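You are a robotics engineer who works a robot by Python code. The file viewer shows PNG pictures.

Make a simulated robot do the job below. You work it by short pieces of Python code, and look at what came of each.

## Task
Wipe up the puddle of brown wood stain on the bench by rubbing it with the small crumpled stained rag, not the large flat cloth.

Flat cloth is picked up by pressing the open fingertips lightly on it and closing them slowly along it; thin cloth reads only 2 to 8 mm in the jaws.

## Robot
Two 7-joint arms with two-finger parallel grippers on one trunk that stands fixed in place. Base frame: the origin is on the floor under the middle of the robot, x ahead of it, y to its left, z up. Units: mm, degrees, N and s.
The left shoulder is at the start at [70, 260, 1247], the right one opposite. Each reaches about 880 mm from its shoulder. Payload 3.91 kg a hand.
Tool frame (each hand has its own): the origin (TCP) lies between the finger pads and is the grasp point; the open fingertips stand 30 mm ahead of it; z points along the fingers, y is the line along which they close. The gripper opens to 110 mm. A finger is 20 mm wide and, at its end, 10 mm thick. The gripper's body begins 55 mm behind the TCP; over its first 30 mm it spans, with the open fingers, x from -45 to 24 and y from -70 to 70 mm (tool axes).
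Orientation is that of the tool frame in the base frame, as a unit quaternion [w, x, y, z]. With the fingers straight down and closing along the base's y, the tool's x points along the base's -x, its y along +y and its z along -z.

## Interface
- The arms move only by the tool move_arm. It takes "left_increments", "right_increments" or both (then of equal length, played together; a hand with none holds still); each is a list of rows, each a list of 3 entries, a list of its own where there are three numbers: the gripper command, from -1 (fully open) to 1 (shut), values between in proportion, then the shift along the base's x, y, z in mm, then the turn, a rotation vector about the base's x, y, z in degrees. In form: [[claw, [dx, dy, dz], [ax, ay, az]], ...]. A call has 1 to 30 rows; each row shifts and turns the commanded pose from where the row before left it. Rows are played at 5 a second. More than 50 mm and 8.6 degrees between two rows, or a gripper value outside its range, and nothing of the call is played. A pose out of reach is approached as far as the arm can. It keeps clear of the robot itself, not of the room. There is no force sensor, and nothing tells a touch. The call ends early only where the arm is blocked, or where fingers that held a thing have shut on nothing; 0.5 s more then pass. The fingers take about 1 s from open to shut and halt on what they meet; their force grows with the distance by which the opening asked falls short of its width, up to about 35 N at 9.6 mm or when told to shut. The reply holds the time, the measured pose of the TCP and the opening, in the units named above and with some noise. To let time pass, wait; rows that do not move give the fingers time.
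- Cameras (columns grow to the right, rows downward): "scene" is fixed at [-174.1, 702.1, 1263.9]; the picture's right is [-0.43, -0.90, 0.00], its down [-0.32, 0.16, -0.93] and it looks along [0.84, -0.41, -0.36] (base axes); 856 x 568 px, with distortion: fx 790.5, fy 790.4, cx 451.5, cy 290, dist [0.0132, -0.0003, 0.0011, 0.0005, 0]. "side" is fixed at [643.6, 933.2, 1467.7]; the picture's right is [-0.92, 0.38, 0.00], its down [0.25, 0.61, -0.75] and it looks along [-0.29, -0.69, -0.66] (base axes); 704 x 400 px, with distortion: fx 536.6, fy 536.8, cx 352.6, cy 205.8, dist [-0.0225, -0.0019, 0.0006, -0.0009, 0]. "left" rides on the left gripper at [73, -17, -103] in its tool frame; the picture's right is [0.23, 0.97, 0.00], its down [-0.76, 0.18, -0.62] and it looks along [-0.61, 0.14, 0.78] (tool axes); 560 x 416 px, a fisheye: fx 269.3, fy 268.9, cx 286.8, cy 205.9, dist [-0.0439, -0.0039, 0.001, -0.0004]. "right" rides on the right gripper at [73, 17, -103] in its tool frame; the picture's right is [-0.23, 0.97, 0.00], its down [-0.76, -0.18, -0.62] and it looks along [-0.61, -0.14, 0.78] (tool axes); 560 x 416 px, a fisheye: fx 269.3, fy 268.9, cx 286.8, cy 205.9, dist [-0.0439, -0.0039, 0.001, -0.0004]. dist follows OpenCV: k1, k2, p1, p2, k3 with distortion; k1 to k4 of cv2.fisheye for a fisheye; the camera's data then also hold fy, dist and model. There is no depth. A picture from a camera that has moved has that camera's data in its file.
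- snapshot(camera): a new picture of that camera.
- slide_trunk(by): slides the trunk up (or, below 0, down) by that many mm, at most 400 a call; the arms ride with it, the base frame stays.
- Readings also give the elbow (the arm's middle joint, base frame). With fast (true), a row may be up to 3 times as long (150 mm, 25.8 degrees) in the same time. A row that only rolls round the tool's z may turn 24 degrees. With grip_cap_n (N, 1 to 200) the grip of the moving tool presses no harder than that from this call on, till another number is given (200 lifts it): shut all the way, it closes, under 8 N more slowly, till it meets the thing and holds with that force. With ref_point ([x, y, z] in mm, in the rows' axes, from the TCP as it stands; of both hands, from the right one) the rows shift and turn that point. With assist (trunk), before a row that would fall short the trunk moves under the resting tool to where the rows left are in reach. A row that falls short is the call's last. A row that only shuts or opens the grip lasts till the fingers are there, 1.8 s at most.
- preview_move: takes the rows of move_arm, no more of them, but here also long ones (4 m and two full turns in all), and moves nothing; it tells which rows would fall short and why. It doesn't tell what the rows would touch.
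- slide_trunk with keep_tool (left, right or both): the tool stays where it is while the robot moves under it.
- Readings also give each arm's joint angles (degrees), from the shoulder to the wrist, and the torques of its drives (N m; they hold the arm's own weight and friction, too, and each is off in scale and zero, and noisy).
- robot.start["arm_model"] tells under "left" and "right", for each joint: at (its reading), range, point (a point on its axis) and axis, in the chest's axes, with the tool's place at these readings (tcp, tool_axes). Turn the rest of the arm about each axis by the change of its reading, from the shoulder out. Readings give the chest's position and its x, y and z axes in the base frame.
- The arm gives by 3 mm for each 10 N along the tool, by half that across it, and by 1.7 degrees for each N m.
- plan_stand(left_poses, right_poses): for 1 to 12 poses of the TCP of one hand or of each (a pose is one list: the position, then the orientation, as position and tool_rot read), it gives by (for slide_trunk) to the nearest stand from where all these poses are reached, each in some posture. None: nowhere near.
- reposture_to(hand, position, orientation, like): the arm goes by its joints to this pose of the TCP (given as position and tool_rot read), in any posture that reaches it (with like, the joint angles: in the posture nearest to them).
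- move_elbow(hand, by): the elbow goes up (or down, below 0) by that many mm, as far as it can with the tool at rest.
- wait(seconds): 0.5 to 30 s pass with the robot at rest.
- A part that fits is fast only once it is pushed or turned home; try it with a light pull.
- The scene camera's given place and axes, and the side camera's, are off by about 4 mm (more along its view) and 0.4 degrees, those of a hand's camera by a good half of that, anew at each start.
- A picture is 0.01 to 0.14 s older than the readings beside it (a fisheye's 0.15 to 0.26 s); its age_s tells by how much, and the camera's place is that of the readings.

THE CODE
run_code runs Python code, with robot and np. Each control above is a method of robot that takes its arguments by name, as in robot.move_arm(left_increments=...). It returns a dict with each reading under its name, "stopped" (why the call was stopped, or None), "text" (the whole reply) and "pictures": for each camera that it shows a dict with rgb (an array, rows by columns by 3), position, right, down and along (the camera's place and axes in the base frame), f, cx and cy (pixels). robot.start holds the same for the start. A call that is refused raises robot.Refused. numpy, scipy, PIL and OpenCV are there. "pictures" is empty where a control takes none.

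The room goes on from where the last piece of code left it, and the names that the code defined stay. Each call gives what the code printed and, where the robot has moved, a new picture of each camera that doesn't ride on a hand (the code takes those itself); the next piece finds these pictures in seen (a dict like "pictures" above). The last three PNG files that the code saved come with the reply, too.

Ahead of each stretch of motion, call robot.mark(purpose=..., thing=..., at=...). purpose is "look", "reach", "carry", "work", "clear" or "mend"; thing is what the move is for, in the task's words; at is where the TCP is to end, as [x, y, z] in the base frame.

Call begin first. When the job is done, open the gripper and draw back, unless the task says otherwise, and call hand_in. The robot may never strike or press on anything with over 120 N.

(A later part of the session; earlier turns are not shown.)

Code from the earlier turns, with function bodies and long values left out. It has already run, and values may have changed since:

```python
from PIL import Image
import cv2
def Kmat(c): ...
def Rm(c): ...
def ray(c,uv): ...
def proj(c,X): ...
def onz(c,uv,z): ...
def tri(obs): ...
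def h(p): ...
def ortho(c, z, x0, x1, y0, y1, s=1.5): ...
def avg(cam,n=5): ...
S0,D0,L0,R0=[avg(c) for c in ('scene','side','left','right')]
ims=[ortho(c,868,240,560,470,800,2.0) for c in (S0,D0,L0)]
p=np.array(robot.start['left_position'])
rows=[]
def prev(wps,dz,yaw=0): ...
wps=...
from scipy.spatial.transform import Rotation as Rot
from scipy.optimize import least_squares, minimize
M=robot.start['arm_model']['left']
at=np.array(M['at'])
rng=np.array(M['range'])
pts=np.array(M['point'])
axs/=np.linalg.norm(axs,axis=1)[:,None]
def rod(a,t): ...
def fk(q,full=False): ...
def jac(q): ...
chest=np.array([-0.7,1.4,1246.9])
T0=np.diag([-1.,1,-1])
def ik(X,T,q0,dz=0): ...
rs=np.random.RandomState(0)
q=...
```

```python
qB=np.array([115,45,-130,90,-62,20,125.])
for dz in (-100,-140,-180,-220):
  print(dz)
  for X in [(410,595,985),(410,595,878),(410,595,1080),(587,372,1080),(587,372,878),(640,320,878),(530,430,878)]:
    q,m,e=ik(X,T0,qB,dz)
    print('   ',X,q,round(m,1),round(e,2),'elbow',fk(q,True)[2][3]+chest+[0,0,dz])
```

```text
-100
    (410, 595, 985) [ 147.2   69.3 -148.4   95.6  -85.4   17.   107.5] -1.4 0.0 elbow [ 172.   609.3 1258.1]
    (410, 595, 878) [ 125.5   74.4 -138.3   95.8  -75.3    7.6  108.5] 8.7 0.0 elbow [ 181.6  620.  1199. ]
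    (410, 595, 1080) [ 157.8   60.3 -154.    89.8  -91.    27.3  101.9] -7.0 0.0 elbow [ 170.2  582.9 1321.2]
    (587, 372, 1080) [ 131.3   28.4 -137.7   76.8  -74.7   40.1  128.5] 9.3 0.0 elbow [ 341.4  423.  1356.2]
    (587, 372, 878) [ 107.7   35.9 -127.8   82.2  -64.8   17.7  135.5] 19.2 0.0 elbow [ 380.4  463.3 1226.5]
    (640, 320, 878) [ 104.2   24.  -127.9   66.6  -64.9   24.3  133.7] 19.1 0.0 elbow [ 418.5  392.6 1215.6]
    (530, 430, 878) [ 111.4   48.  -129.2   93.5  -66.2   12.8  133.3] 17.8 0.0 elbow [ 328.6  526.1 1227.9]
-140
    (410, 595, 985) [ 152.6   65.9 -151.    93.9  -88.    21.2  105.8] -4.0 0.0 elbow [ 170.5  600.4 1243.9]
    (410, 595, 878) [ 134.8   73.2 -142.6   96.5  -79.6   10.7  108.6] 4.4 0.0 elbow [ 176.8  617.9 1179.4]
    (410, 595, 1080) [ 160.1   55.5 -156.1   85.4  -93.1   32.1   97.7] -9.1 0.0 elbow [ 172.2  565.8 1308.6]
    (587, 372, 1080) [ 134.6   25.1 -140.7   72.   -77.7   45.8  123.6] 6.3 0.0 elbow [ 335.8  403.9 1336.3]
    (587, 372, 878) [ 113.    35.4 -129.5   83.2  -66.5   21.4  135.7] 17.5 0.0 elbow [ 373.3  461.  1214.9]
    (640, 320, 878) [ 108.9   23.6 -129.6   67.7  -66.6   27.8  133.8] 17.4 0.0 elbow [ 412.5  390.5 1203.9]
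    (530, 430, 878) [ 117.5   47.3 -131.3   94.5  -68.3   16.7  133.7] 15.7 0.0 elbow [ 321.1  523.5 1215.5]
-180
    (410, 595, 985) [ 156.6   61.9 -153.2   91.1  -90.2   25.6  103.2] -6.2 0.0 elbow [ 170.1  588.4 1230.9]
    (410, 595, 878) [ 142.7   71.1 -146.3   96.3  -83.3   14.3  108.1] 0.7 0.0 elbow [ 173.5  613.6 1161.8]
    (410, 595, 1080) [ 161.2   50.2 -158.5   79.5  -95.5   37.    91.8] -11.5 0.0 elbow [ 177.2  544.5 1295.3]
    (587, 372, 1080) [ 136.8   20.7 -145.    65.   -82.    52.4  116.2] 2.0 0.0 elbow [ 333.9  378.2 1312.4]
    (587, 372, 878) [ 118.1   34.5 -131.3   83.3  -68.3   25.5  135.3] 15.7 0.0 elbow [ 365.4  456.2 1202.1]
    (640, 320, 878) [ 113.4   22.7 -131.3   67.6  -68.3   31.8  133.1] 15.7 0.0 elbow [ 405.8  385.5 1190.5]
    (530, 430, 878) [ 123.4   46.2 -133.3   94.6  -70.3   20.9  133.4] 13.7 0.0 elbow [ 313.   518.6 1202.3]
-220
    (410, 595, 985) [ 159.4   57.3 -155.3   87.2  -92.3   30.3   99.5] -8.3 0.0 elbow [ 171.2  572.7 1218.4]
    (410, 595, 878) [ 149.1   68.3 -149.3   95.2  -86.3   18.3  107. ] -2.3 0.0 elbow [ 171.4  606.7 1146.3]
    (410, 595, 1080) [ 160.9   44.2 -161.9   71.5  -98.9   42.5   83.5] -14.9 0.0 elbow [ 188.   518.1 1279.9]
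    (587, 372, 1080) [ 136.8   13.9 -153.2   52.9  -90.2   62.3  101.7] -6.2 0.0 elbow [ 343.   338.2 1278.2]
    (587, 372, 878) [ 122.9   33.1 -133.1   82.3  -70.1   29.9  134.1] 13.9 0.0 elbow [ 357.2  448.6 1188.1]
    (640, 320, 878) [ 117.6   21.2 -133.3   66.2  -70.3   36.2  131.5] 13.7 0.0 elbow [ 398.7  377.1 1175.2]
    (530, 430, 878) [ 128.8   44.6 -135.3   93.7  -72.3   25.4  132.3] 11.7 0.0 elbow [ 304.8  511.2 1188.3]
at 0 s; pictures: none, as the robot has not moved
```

```python
def TT(yaw,tilt): return Rot.from_euler('z',yaw,degrees=True).as_matrix()@Rot.from_euler('y',-tilt,degrees=True).as_matrix()@T0
qA=np.array([-40,125,10,95,-55,20,120.])
XS=[(410,595,985),(410,595,878),(420,585,1060),(560,400,1060),(587,372,878),(635,325,878),(530,430,878)]
for name,q0,dzs in (('A',qA,(-150,-200,-250)),('B',qB,(-50,-100))):
  for dz in dzs:
    for yaw,tilt in ((0,0),(0,15),(0,25),(-30,20),(20,20)):
        out=[]
        for X in XS:
            q,m,e=ik(X,TT(yaw,tilt),q0,dz); out.append(m if e<.1 else -99)
        print(name,dz,yaw,tilt,np.array(out))
```

```text
A -150 0 0 [19.4 27.  12.8  0.4  1.5 -6.9 10.4]
A -150 0 15 [26.6 34.7 20.8 10.6  7.3  0.  16.5]
A -150 0 25 [30.9 30.8 25.4 16.  10.   2.8 19.8]
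A -150 -30 20 [29.8 38.  23.9 16.5 10.8  3.6 20.2]
A -150 20 20 [26.7 29.6 21.1  9.4  3.7 -1.2  8. ]
A -200 0 0 [15.3 23.6  7.8 -4.7  2.8 -6.8 12.3]
A -200 0 15 [22.8 30.9 16.6  7.1  9.5  1.6 19.2]
A -200 0 25 [27.2 30.2 21.7 13.  12.7  4.9 23.1]
A -200 -30 20 [25.9 34.1 19.6 12.9 13.4  5.6 23.3]
A -200 20 20 [23.1 29.2 17.3  6.4  5.6  0.4  9. ]
A -250 0 0 [ 10.7  19.9   1.8 -12.6   1.5  -9.   10.1]
A -250 0 15 [18.8 27.2 12.   2.7 10.5  2.  18.6]
A -250 0 25 [23.5 30.9 17.6  9.4 14.3  6.1 23.6]
A -250 -30 20 [21.7 30.3 14.7  8.4 14.7  6.6 24.6]
A -250 20 20 [19.3 27.3 13.1  2.7  7.7  1.   9.3]
B -50 0 0 [ 2.7 14.7 -1.6 12.5 21.4 21.1 20.5]
B -50 0 15 [ 3.3 23.1 -0.9 17.7 27.4 27.8 26.7]
B -50 0 25 [30.6 35.7 -4.4 20.5 31.9 32.  32.3]
B -50 -30 20 [ 4.3 27.5 -0.9 21.9 33.4 33.7 32.7]
B -50 20 20 [ 2.4 24.7 -1.6  7.9 13.8 14.6 16.2]
B -100 0 0 [-1.4  8.7 -4.6  9.8 19.2 19.2 17.8]
B -100 0 15 [-1.9 12.9 -3.2 15.7 24.8 25.6 23.1]
B -100 0 25 [30.2 32.6 -5.8 18.5 28.5 29.1 27.5]
B -100 -30 20 [-2.4 16.9 -3.1 19.5 30.3 31.1 28.6]
B -100 20 20 [-3.  13.3 -3.6  8.8 10.5 11.5 12.5]
at 0 s; pictures: none, as the robot has not moved
```

```python
def prev2(wps,dz):
    rows=[];q=p;T=T0
    for w in wps:
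        X=np.array(w[:3],float)+[0,0,dz];Tn=TT(w[3],w[4])
        rows.append([-1,list(map(float,X-q)),list(map(float,Rot.from_matrix(Tn@T.T).as_rotvec(degrees=True)))]); q=X;T=Tn
    return robot.preview_move(left_increments=rows)['text']
for dz in (170,200):
  for tl,yw in ((15,-40),(20,-40),(25,-40)):
    wps=[(385,590,965,0,tl),(400,590,880,0,tl),(420,580,1050,0,tl),(560,400,1040,yw,tl),(587,372,880,yw,tl),(640,320,875,yw,tl),(610,305,875,yw,tl),(530,430,875,yw,tl),(650,345,875,yw,tl),(560,400,1050,yw,tl),(410,595,1050,0,tl),(410,595,890,0,tl),(360,560,1030,0,tl)]
    print(dz,tl,yw,prev2(wps,dz))
```

```text
170 15 -40 every row is in reach
170 20 -40 every row is in reach
170 25 -40 every row is in reach
200 15 -40 every row is in reach
200 20 -40 every row is in reach
200 25 -40 every row is in reach
at 0 s; pictures: scene, side
```

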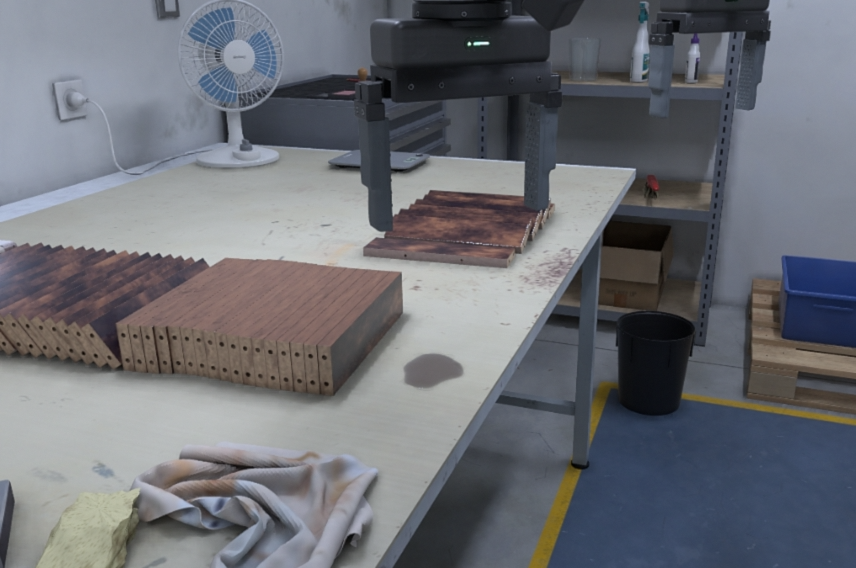

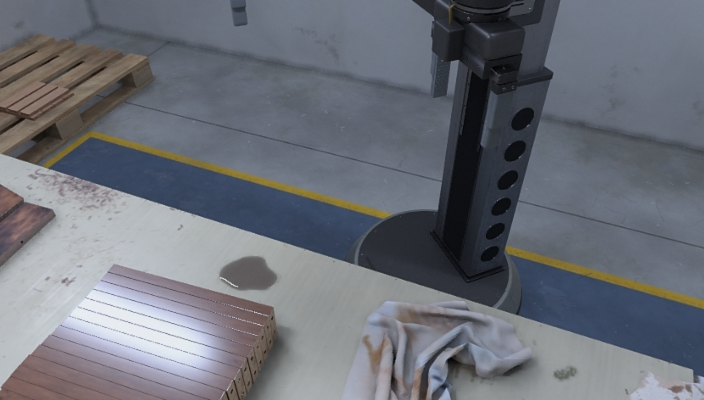

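```python
def q2T(q): return Rot.from_quat([q[1],q[2],q[3],q[0]]).as_matrix()
def show(r):
    print('stopped',r['stopped'],'t',r['time_s'])
    for k in ('left_position','left_tool_rot','left_grip_width','left_joint angles','left_joint torques','chest position'): print('  ',k,r[k])
cur={}
def sync(r): cur['p']=np.array(r['left_position'],float);cur['T']=q2T(r['left_tool_rot'])
def mkrows(path):
    rows=[];p_=cur['p'];T_=cur['T']
    for g,X,T in path:
        X=np.array(X,float)
        rows.append([float(g),[float(v) for v in X-p_],[float(v) for v in Rot.from_matrix(T@T_.T).as_rotvec(degrees=True)]]);p_=X;T_=T
    return rows
def play(path,**kw):
    r=robot.move_arm(left_increments=mkrows(path),**kw)
    if r['stopped']: sync(r); print(r['text'])
    else: cur['p']=np.array(path[-1][1],float);cur['T']=path[-1][2]
    show(r);return r
def line(X,T,g,n,p0=None,Ta=None,ease=True):
    p0=cur['p'] if p0 is None else np.array(p0,float);Ta=cur['T'] if Ta is None else Ta
    rv=Rot.from_matrix(T@Ta.T).as_rotvec();out=[]
    for i in range(1,n+1):
        s=i/n
        if ease: s=.5*s+.5*(3*s*s-2*s**3)
        out.append((g,p0+(np.array(X)-p0)*s,Rot.from_rotvec(rv*s).as_matrix()@Ta))
    return out
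robot.mark(purpose='reach',thing='small crumpled stained rag',at=[395,590,885])
r=robot.slide_trunk(by=-170);show(r);sync(r)
L1=avg('left');R1=avg('right');S1=avg('scene');D1=avg('side')
r=play(line((378,590,950),TT(0,15),-1,6))
L2=avg('left');S2=avg('scene');D2=avg('side')
Image.fromarray(L2['rgb']).resize((1120,832),Image.BICUBIC).save('l2.png')
ims=[ortho(c,850,200,750,250,850,1.2) for c in (L0,L1,L2,R1)]
Image.fromarray(np.vstack([np.hstack(ims[:2]),np.hstack(ims[2:])])).save('o.png')
```

```text
stopped None t 2.7
   left_position [310.6, 467.4, 976.7]
   left_tool_rot [0.0, -0.001, 1.0, 0.0]
   left_grip_width 109.8
   left_joint angles [1.7, 123.1, 6.5, 134.8, -70.3, 28.4, 141.3]
   left_joint torques [6.81, 14.91, 3.94, -2.79, 0.14, 0.04, 0.06]
   chest position [0.1, -0.9, 1077.9]
stopped None t 4.5
   left_position [376.6, 593.2, 949.3]
   left_tool_rot [0.131, 0.001, 0.991, 0.0]
   left_grip_width 109.8
   left_joint angles [11.6, 113.9, -12.7, 112.6, -65.7, 16.0, 113.8]
   left_joint torques [7.76, 18.92, 5.16, -1.42, 0.77, 0.0, 0.06]
   chest position [-0.7, -0.9, 1077.5]
at 4 s; pictures: scene, side, l2.png, o.png
```

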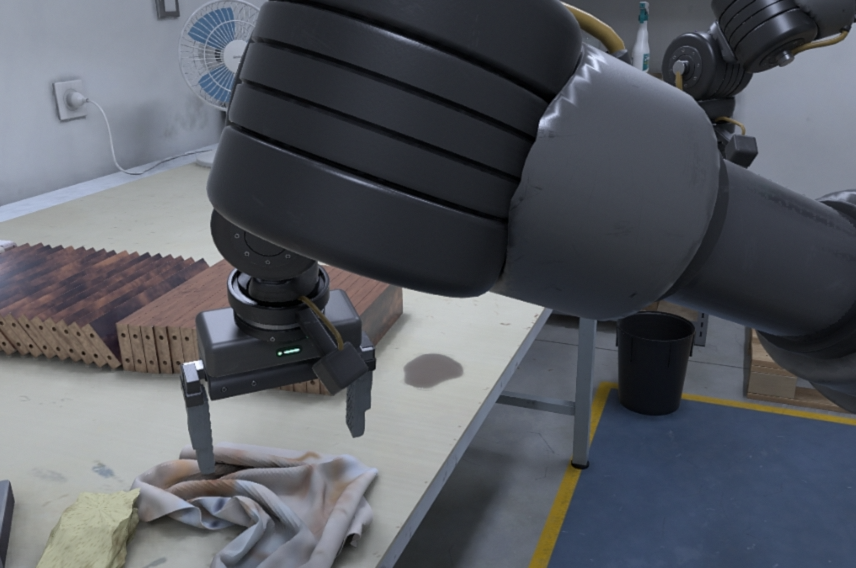

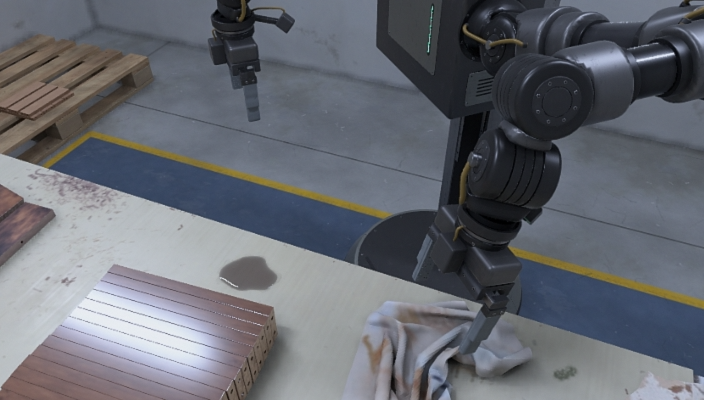

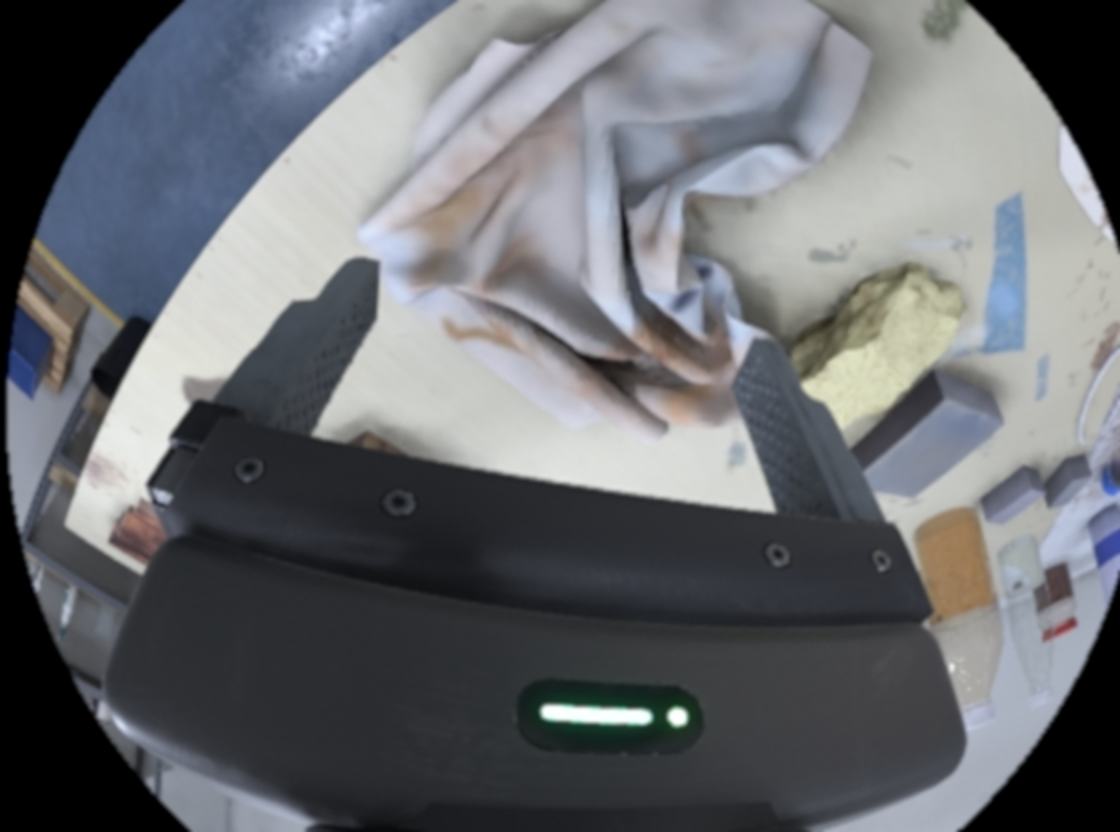

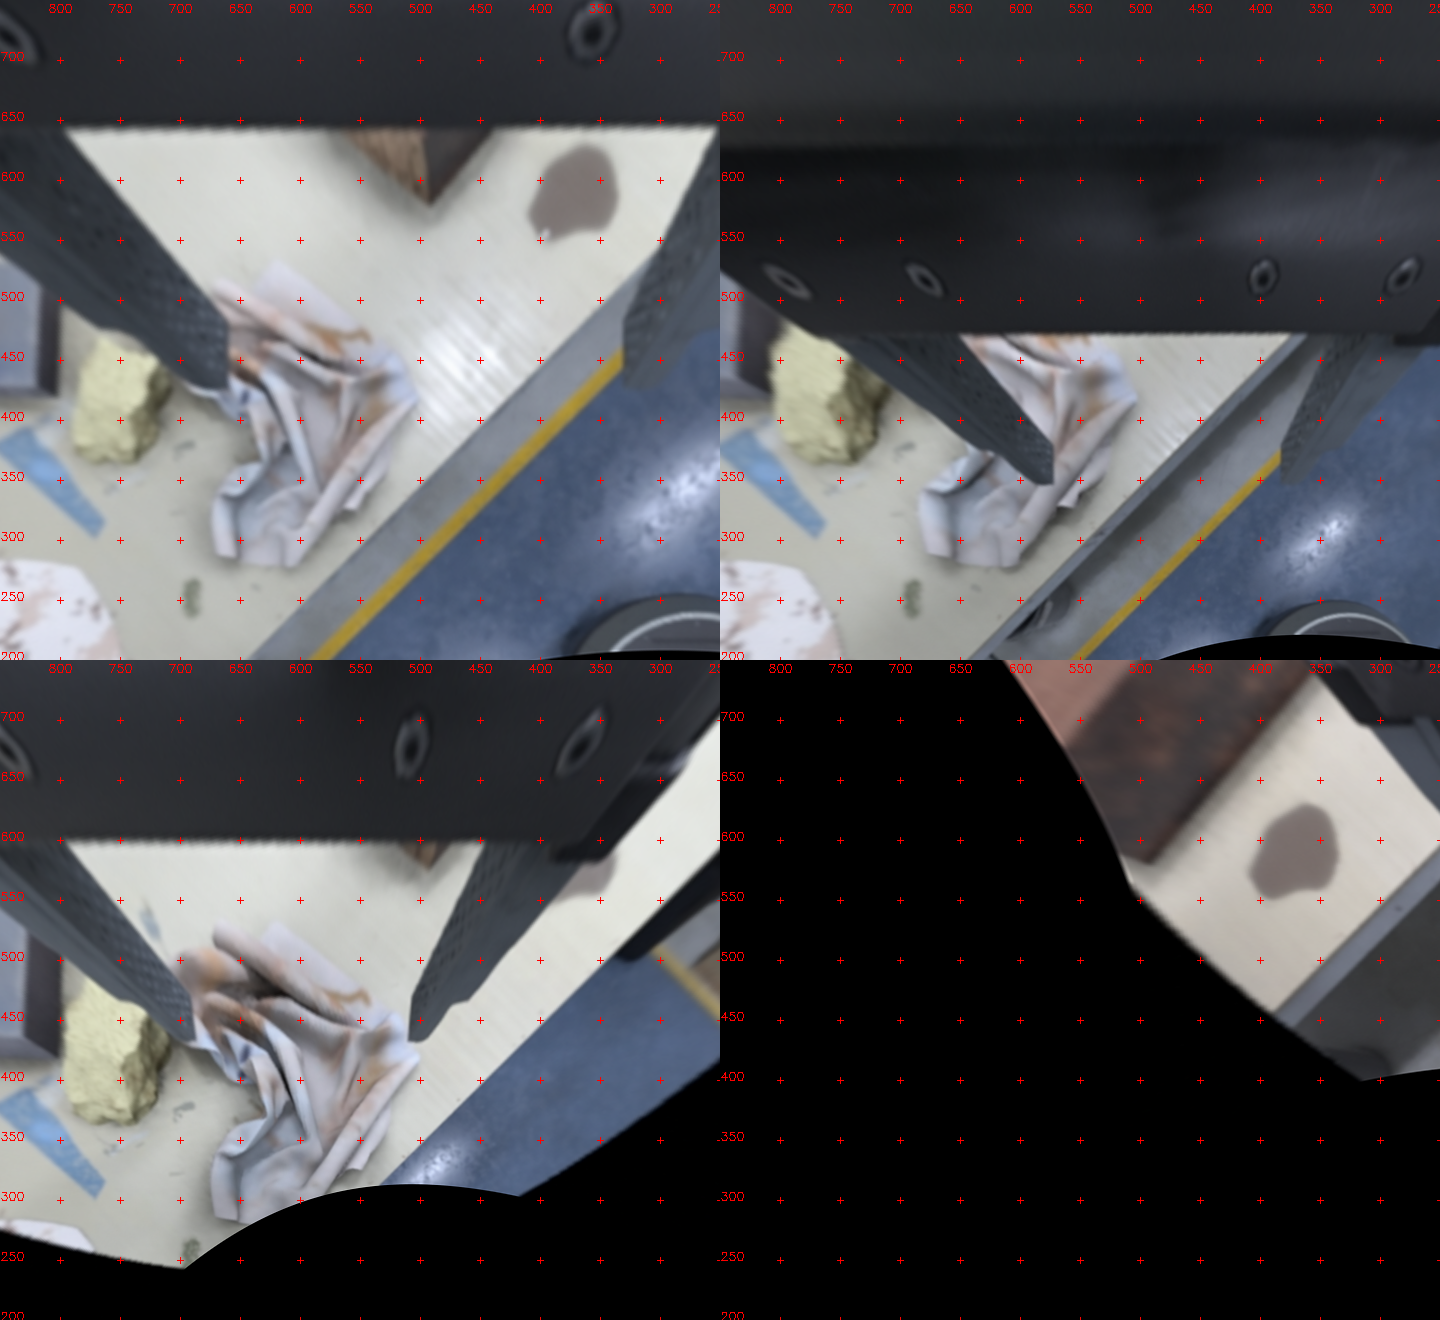

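```python
def patch(c,z,x0,x1,y0,y1,s=1.):
    xs=np.arange(x1,x0,-1/s);ys=np.arange(y1,y0,-1/s);Y,X=np.meshgrid(ys,xs)
    uv=proj(c,np.c_[X.ravel(),Y.ravel(),np.full(X.size,z)]).reshape(*X.shape,2).astype(np.float32)
    return cv2.remap(c['rgb'].astype(np.float32),uv[...,0],uv[...,1],cv2.INTER_LINEAR),X,Y
def cen(c,z,box,f):
    im,X,Y=patch(c,z,*box);v=f(im);lo,hi=np.percentile(v,30),np.percentile(v,99)
    m=(v>(lo+hi)/2).astype(np.uint8);n,lab,st,_=cv2.connectedComponentsWithStats(m);m=lab==1+np.argmax(st[1:,4])
    return np.array([X[m].mean(),Y[m].mean(),z])
blue=lambda im:im[...,2]-im[...,0];dark=lambda im:-im[...,2]
for nm,cs,box,f in (('tape',(L0,L1,L2),(290,400,750,870),blue),('green',(L0,L1,D0),(225,275,672,710),dark),('pud',(R0,R1,L0,D0,S0),(540,640,322,418),dark)):
    o=[]
    for c in cs:
        X=cen(c,850,box,f);o.append((c,proj(c,X)[0]));print(nm,X)
    print(tri(o),tri(o[:2]),tri(o[1:3]),tri([o[0],o[2]]))
# fingertip check
pp=np.array(r['left_position']);Tt=q2T(r['left_tool_rot'])
tips=np.array([[sx*10,sy*yy,30] for sx in(-1,1) for sy in(-1,1) for yy in (55,65)])@Tt.T+pp
out=[]
for c,box in ((S2,(160,400,400,500)),(D2,(380,260,620,360)),(L2,(160,110,400,210))):
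    x0,y0,x1,y1=box;im=cv2.resize(c['rgb'][y0:y1,x0:x1],None,fx=5,fy=5,interpolation=cv2.INTER_CUBIC)
    for u,v in proj(c,tips): cv2.circle(im,(int((u-x0+.5)*5),int((v-y0+.5)*5)),3,(255,0,0),-1)
    out.append(im)
Image.fromarray(np.vstack(out)).save('o.png')
Image.fromarray(ortho(L2,868,260,540,470,760,3)).save('o2.png')
```

```text
tape [353.4 810.3 850. ]
tape [352.  809.3 850. ]
tape [352.6 809.6 850. ]
(array([353.5, 812.2, 848. ]), [0.6, 0.5, 0.1]) (array([353.5, 812.2, 848.1]), [0.5, 0.5]) (array([353.2, 812.1, 848.1]), [0.2, 0.2]) (array([353.7, 812.2, 848. ]), [0.3, 0.3])
green [252.4 690.8 850. ]
green [250.8 690.3 850. ]
green [248.4 693.3 850. ]
(array([250.6, 692.1, 849.3]), [2.0, 0.8, 2.6]) (array([251.7, 691.5, 848.8]), [0.8, 0.8]) (array([249.5, 692.5, 849.1]), [1.6, 1.6]) (array([250.6, 692.3, 850.1]), [2.3, 2.3])
pud [591.7 375.2 850. ]
pud [588.5 370.6 850. ]
pud [588.7 371.  850. ]
pud [582.8 370.4 850. ]
pud [572.8 368.1 850. ]
(array([585.7, 369.6, 850.5]), [6.4, 2.2, 2.5, 3.2, 8.6]) (array([595.7, 382.5, 839.1]), [0.2, 0.2]) (array([588.8, 370.9, 849.8]), [0.1, 0.1]) (array([589. , 372. , 852.3]), [2.0, 2.0])
at 4 s; pictures: o.png, o2.png
```

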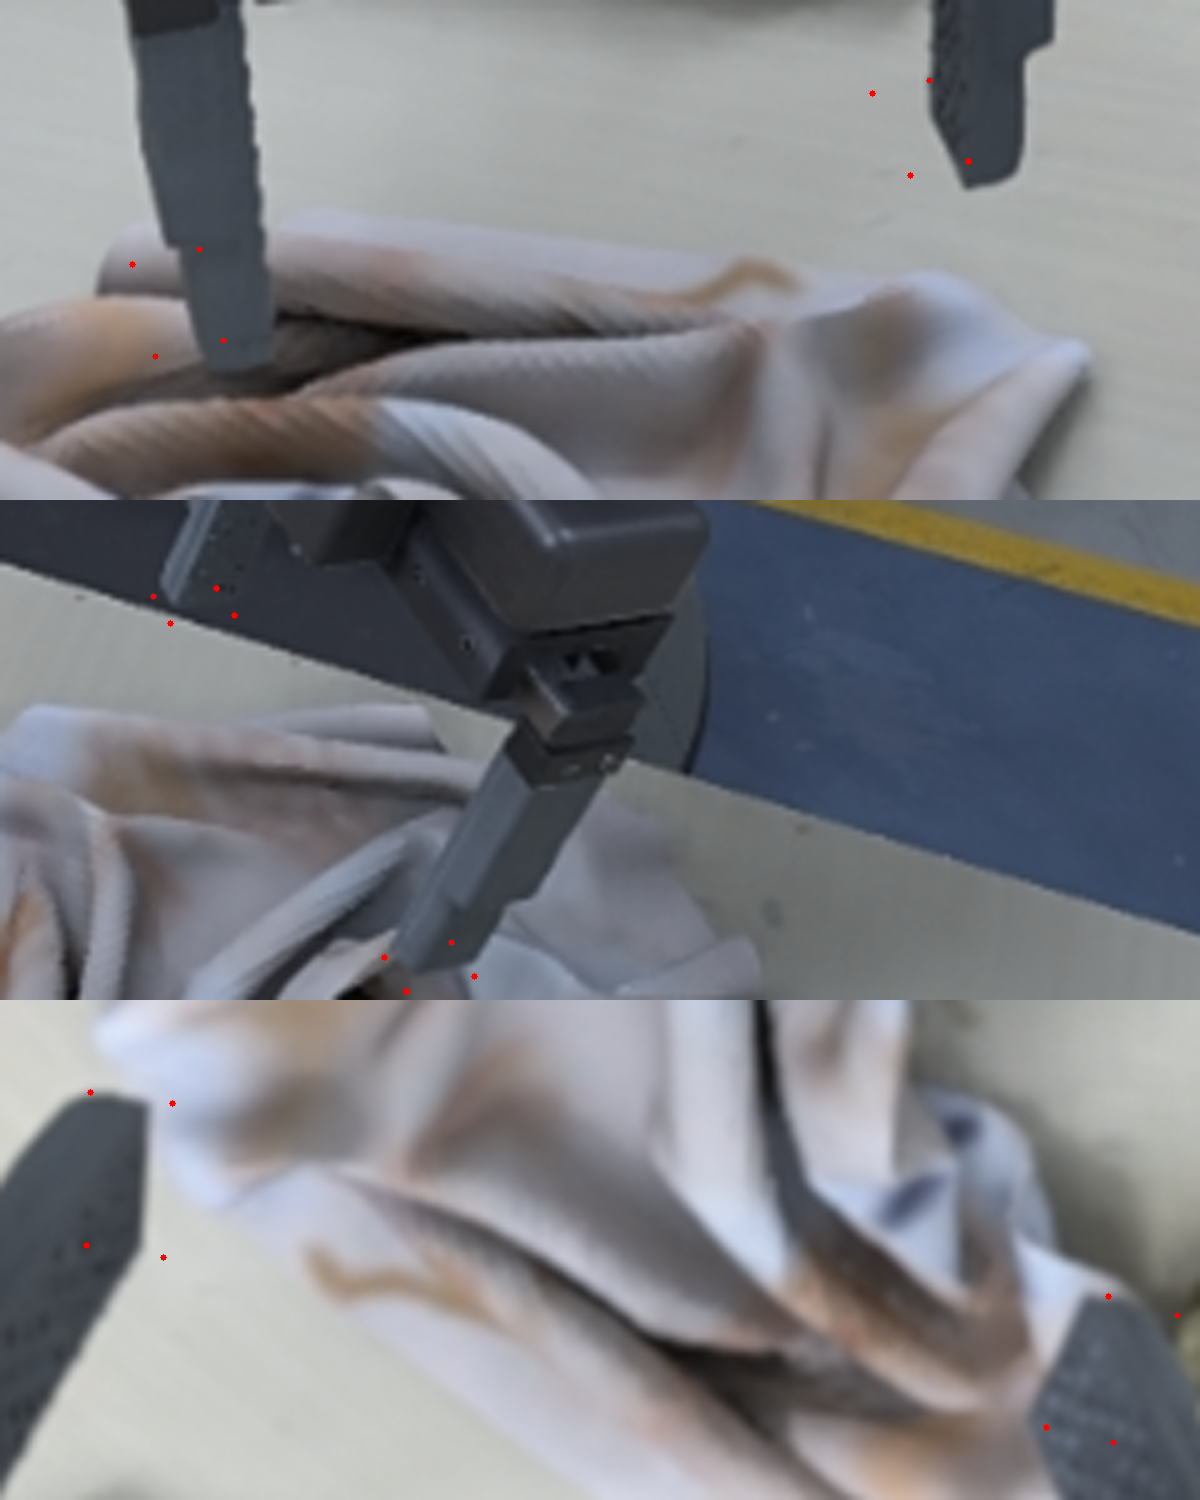

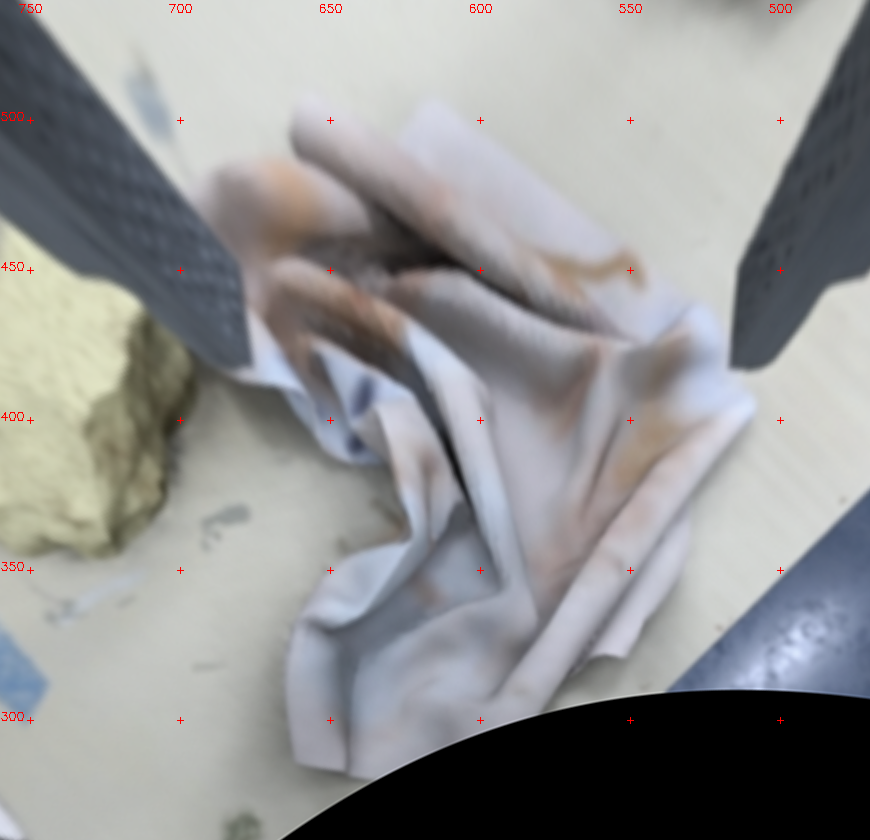

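```python
def rd(n=4):
    rr=[robot.snapshot(camera='side') for i in range(n)]
    return rr
rr=rd();print(rr[0].keys())
if 'left_position' in rr[0]:
    print([x['left_position'] for x in rr]); cur['p']=np.mean([x['left_position'] for x in rr],0)
else: cur['p']=np.array(r['left_position'],float)
G=(392,597,885)
robot.mark(purpose='reach',thing='small crumpled stained rag',at=list(G))
path=line(G,TT(0,15),-1,5)+[(g,G,TT(0,15)) for g in np.linspace(-.75,1,8)]
r=play(path)
L3=avg('left',2)
Image.fromarray(L3['rgb']).resize((1120,832),Image.BICUBIC).save('l.png')
```

```text
dict_keys(['stopped', 'text', 'taken', 'pictures'])
stopped None t 19.9
   left_position [391.8, 595.7, 883.9]
   left_tool_rot [0.132, 0.001, 0.991, 0.001]
   left_grip_width 5.1
   left_joint angles [4.4, 107.2, -12.1, 111.1, -62.6, 7.6, 112.6]
   left_joint torques [8.37, 19.59, 5.53, -1.03, 0.56, 0.1, 0.04]
   chest position [-0.6, -0.8, 1077.5]
at 20 s; pictures: scene, side, l.png
```

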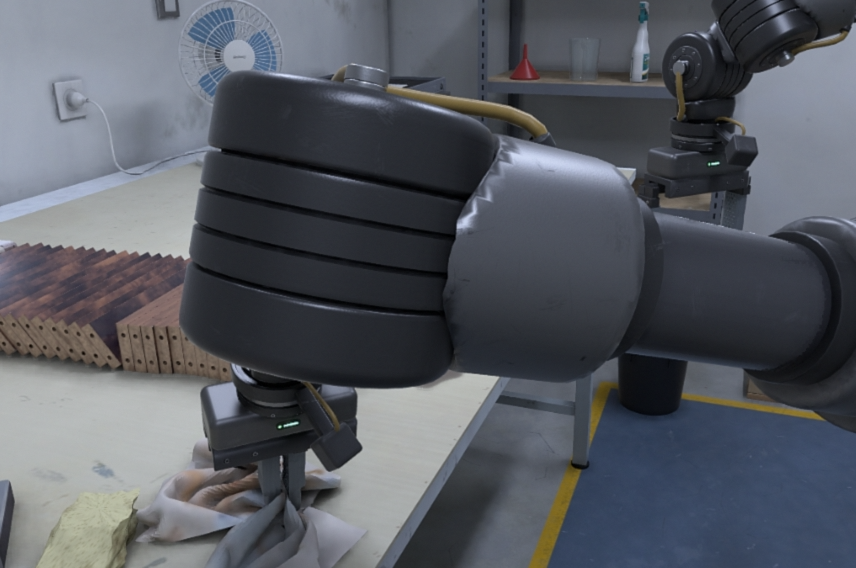

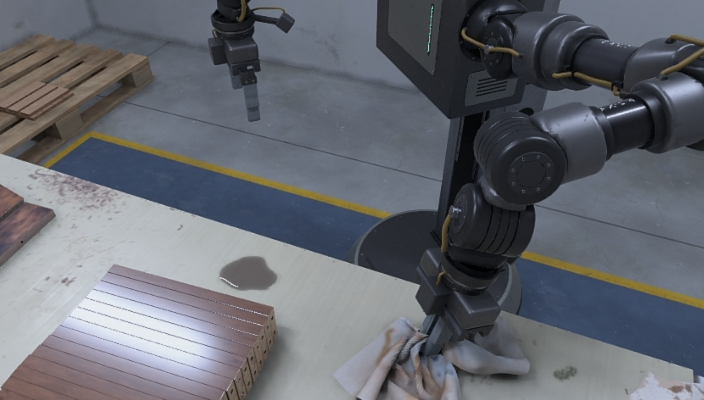

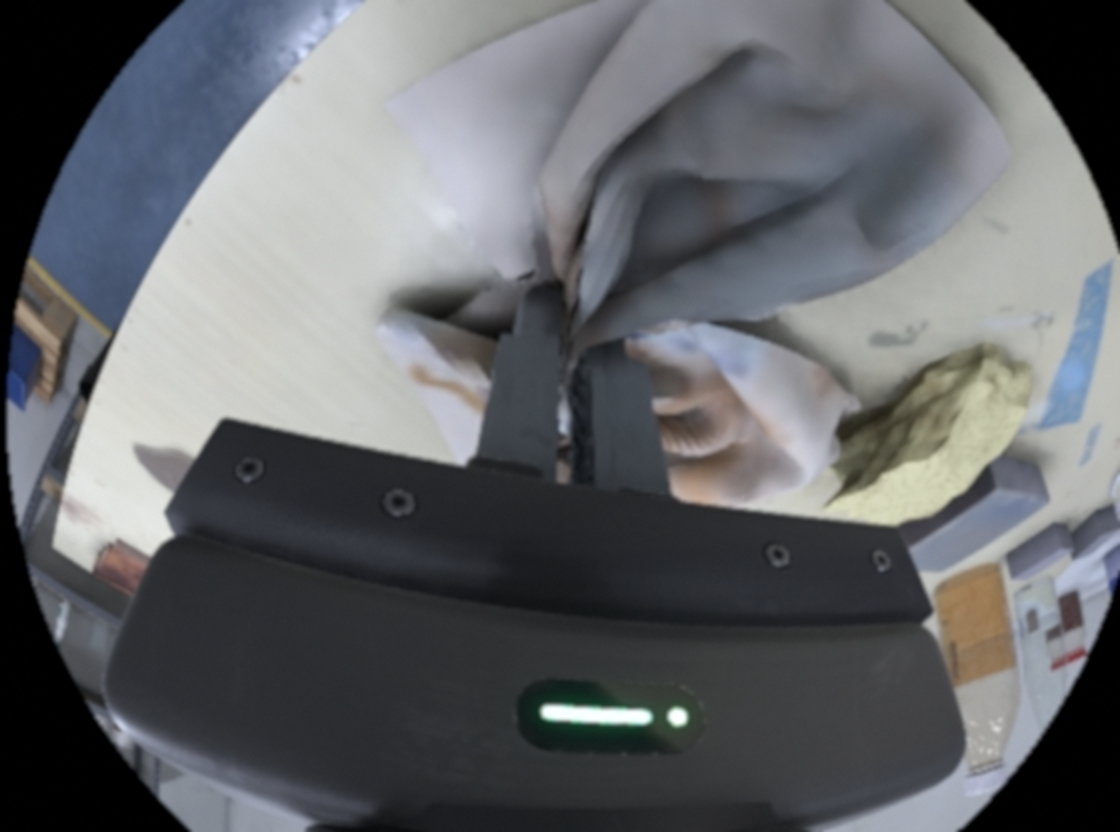

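```python
from scipy.interpolate import CubicSpline
def bez(ctrl,T,g,n,Ta=None,ease=True):
    ctrl=[np.array(c,float) for c in ctrl];Ta=cur['T'] if Ta is None else Ta
    rv=Rot.from_matrix(T@Ta.T).as_rotvec();out=[]
    for i in range(1,n+1):
        s=i/n
        if ease: s=.5*s+.5*(3*s*s-2*s**3)
        c=list(ctrl)
        while len(c)>1: c=[a+(b-a)*s for a,b in zip(c[:-1],c[1:])]
        out.append((g,c[0],Rot.from_rotvec(rv*s).as_matrix()@Ta))
    return out
E=(555,400,1020)
path=bez([cur['p'],(395,585,1010),(460,490,1045),E],TT(-42,15),1,13)
print(robot.preview_move(left_increments=mkrows(path))['text'])
robot.mark(purpose='carry',thing='small crumpled stained rag',at=list(E))
r=play(path)
L4=avg('left',1);R4=avg('right',1)
Image.fromarray(L4['rgb']).resize((1120,832),Image.BICUBIC).save('l.png')
Image.fromarray(R4['rgb']).resize((1120,832),Image.BICUBIC).save('r.png')
```

```text
every row is in reach
stopped None t 23.1
   left_position [556.7, 397.6, 1022.9]
   left_tool_rot [0.123, 0.354, 0.926, -0.046]
   left_grip_width 4.9
   left_joint angles [-33.2, 140.0, 28.3, 95.9, -49.4, 36.7, 99.9]
   left_joint torques [18.72, 10.83, 4.83, -4.41, 0.61, 0.18, -0.11]
   chest position [-0.8, -0.6, 1077.6]
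at 23 s; pictures: scene, side, l.png, r.png
```

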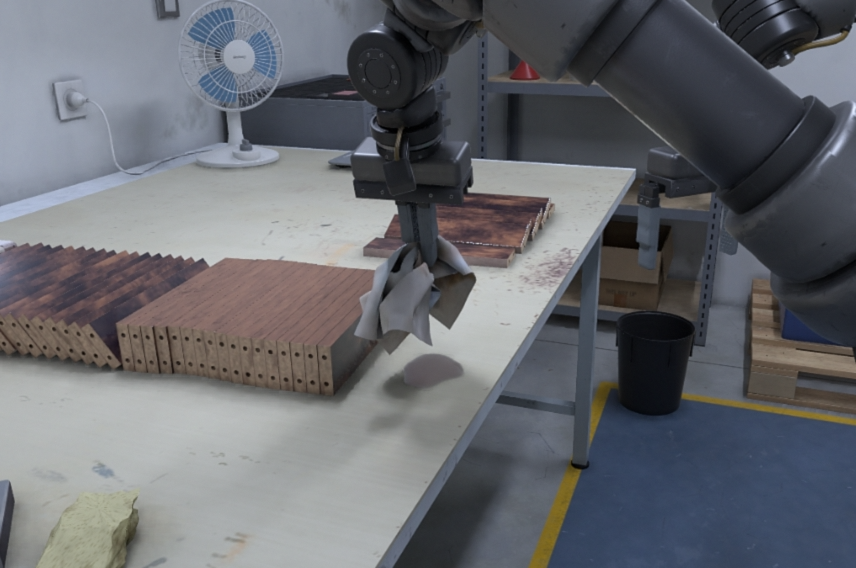

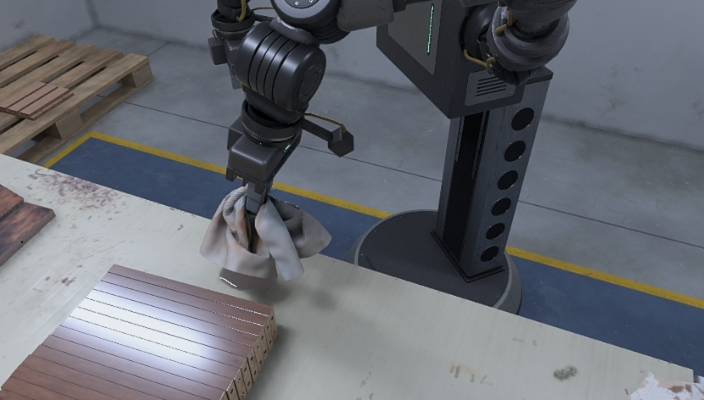

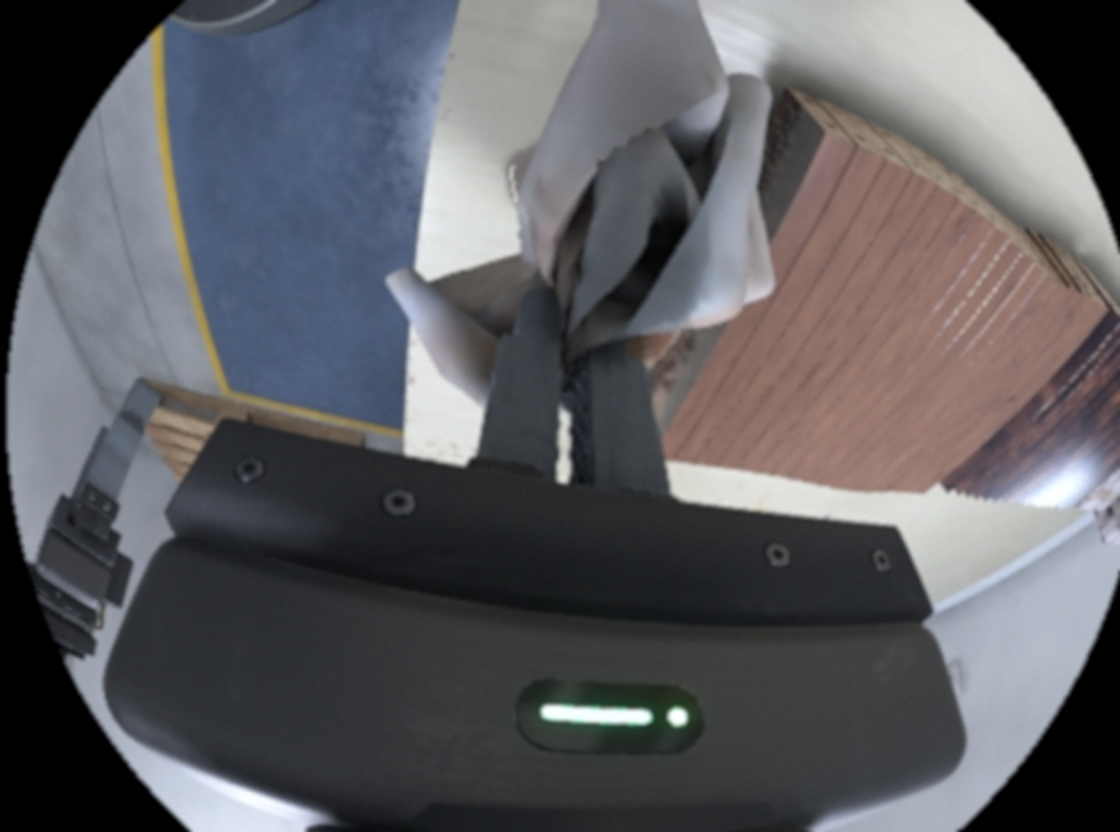

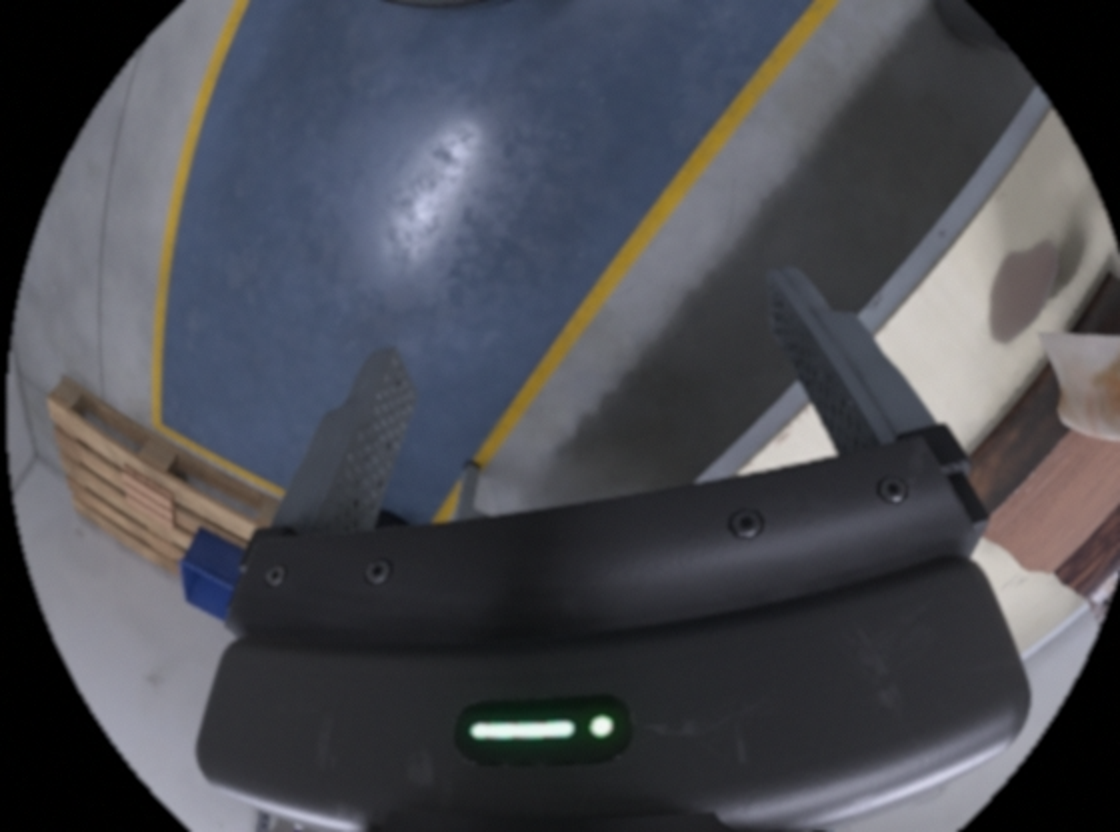

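```python
C=np.array([588.,371.]);U=np.array([np.cos(np.radians(42)),-np.sin(np.radians(42))]);V=np.array([-U[1],U[0]])
TW=TT(-42,15)
def W(s,t,z): 
    xy=C+U*(s-7.8)+V*t
    return np.array([xy[0],xy[1],z])
pl=[(-38,-2,1003),(-42,-2,975),(-40,-2,948),(-28,-2,925),(-10,-2,905),(10,-2,892),(28,-2,886),(42,-2,885)]
path=[(1,W(*a),TW) for a in pl]
print(robot.preview_move(left_increments=mkrows(path))['text'])
robot.mark(purpose='work',thing='puddle of brown wood stain',at=[float(x) for x in path[-1][1]])
r=play(path);print(path[-1][1])
def look():
    global Ln,Rn,Sn,Dn
    Ln,Rn,Sn,Dn=[avg(c,1) for c in ('left','right','scene','side')]
    def cr(c,b): return cv2.resize(c['rgb'][b[1]:b[3],b[0]:b[2]],(720,540),interpolation=cv2.INTER_CUBIC)
    Image.fromarray(np.vstack([np.hstack([cr(Sn,(310,260,550,440)),cr(Dn,(130,170,370,350))]),np.hstack([cr(Ln,(0,0,555,416)),cr(Rn,(360,70,560,220))])])).save('v.png')
look()
```

```text
every row is in reach
stopped None t 28.2
   left_position [609.4, 343.8, 885.6]
   left_tool_rot [0.121, 0.353, 0.927, -0.045]
   left_grip_width 4.9
   left_joint angles [-54.5, 145.2, 32.8, 92.1, -38.0, 23.8, 106.6]
   left_joint torques [22.38, 6.04, 4.24, -2.72, 1.04, -0.07, 0.01]
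   chest position [-0.7, -1.2, 1077.7]
[612.1 346.6 885. ]
at 29 s; pictures: scene, side, v.png
```

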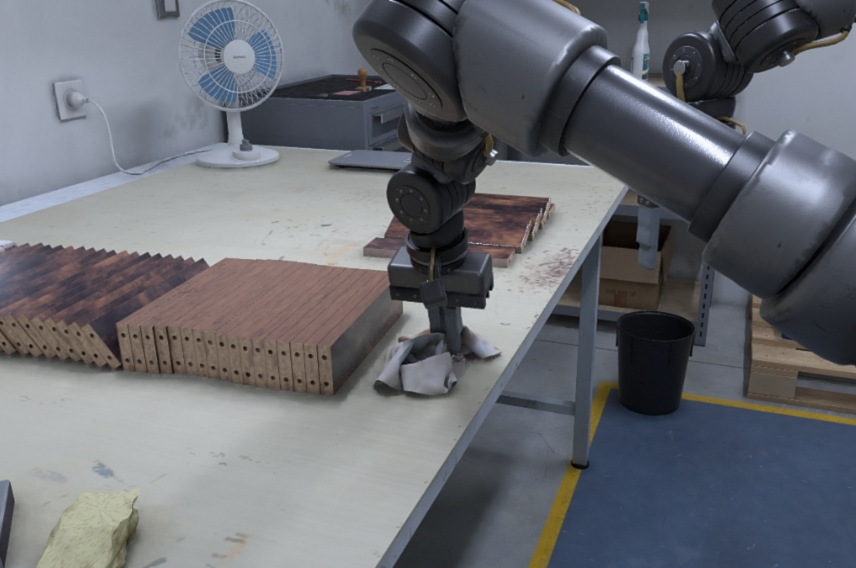

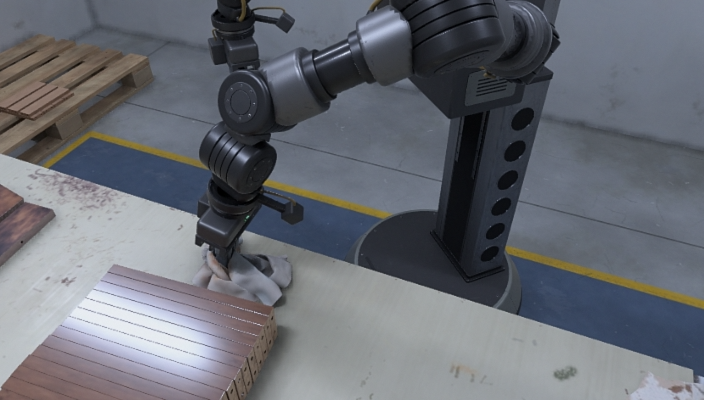

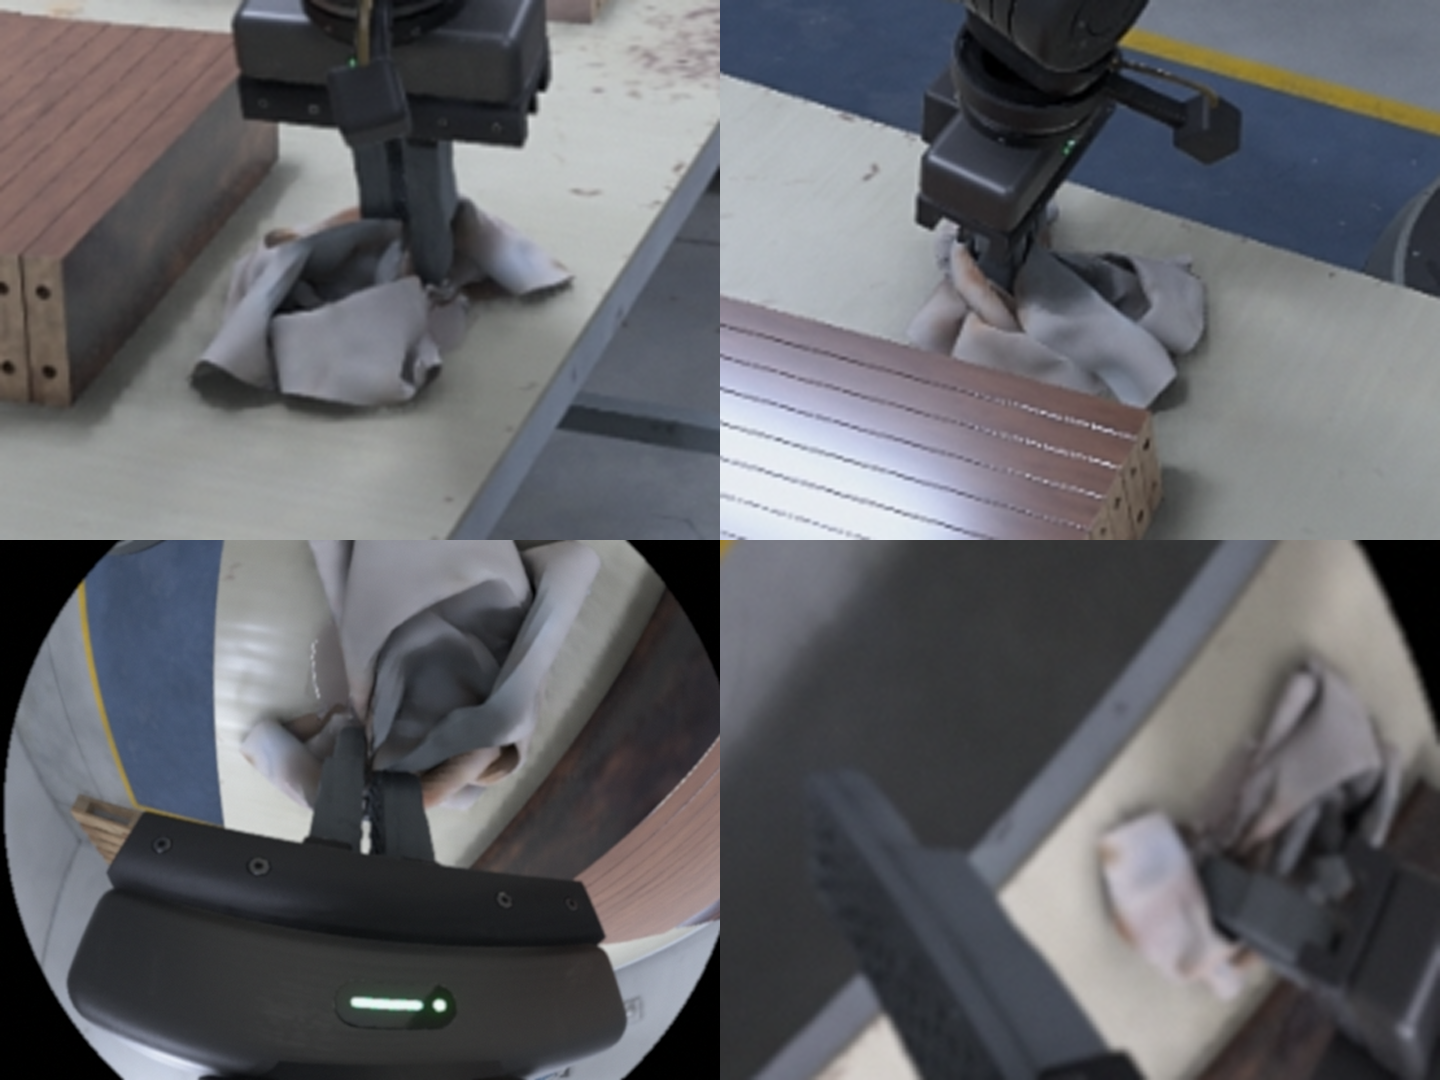

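```python
def strokes(s0,t0,lanes,z,n=5):
    out=[];s,t=s0,t0
    for s1,t1 in lanes:
        for i in range(1,n+1):
            a=i/n;e=.5*a+.5*(1-np.cos(np.pi*a))/2;b=min(1,a*2.5);b=1-(1-b)**2
            out.append((1,W(s+(s1-s)*e,t+(t1-t)*b,z),TW))
        s,t=s1,t1
    return out
path=strokes(42,-2,[(-48,-24),(46,-14),(-50,-2),(48,10),(-52,22)],882)
print(robot.preview_move(left_increments=mkrows(path))['text'])
robot.mark(purpose='work',thing='puddle of brown wood stain',at=[float(x) for x in path[-1][1]])
r=play(path);print(path[-1][1]);look()
```

```text
every row is in reach
stopped None t 36.8
   left_position [561.5, 423.4, 885.1]
   left_tool_rot [0.126, 0.354, 0.926, -0.046]
   left_grip_width 4.9
   left_joint angles [-47.5, 134.4, 25.7, 97.9, -39.0, 22.6, 98.0]
   left_joint torques [18.53, 8.86, 3.18, -1.94, -0.36, 0.27, -0.09]
   chest position [-0.9, -1.2, 1077.6]
[558.3 427.4 882. ]
at 37 s; pictures: scene, side, v.png
```

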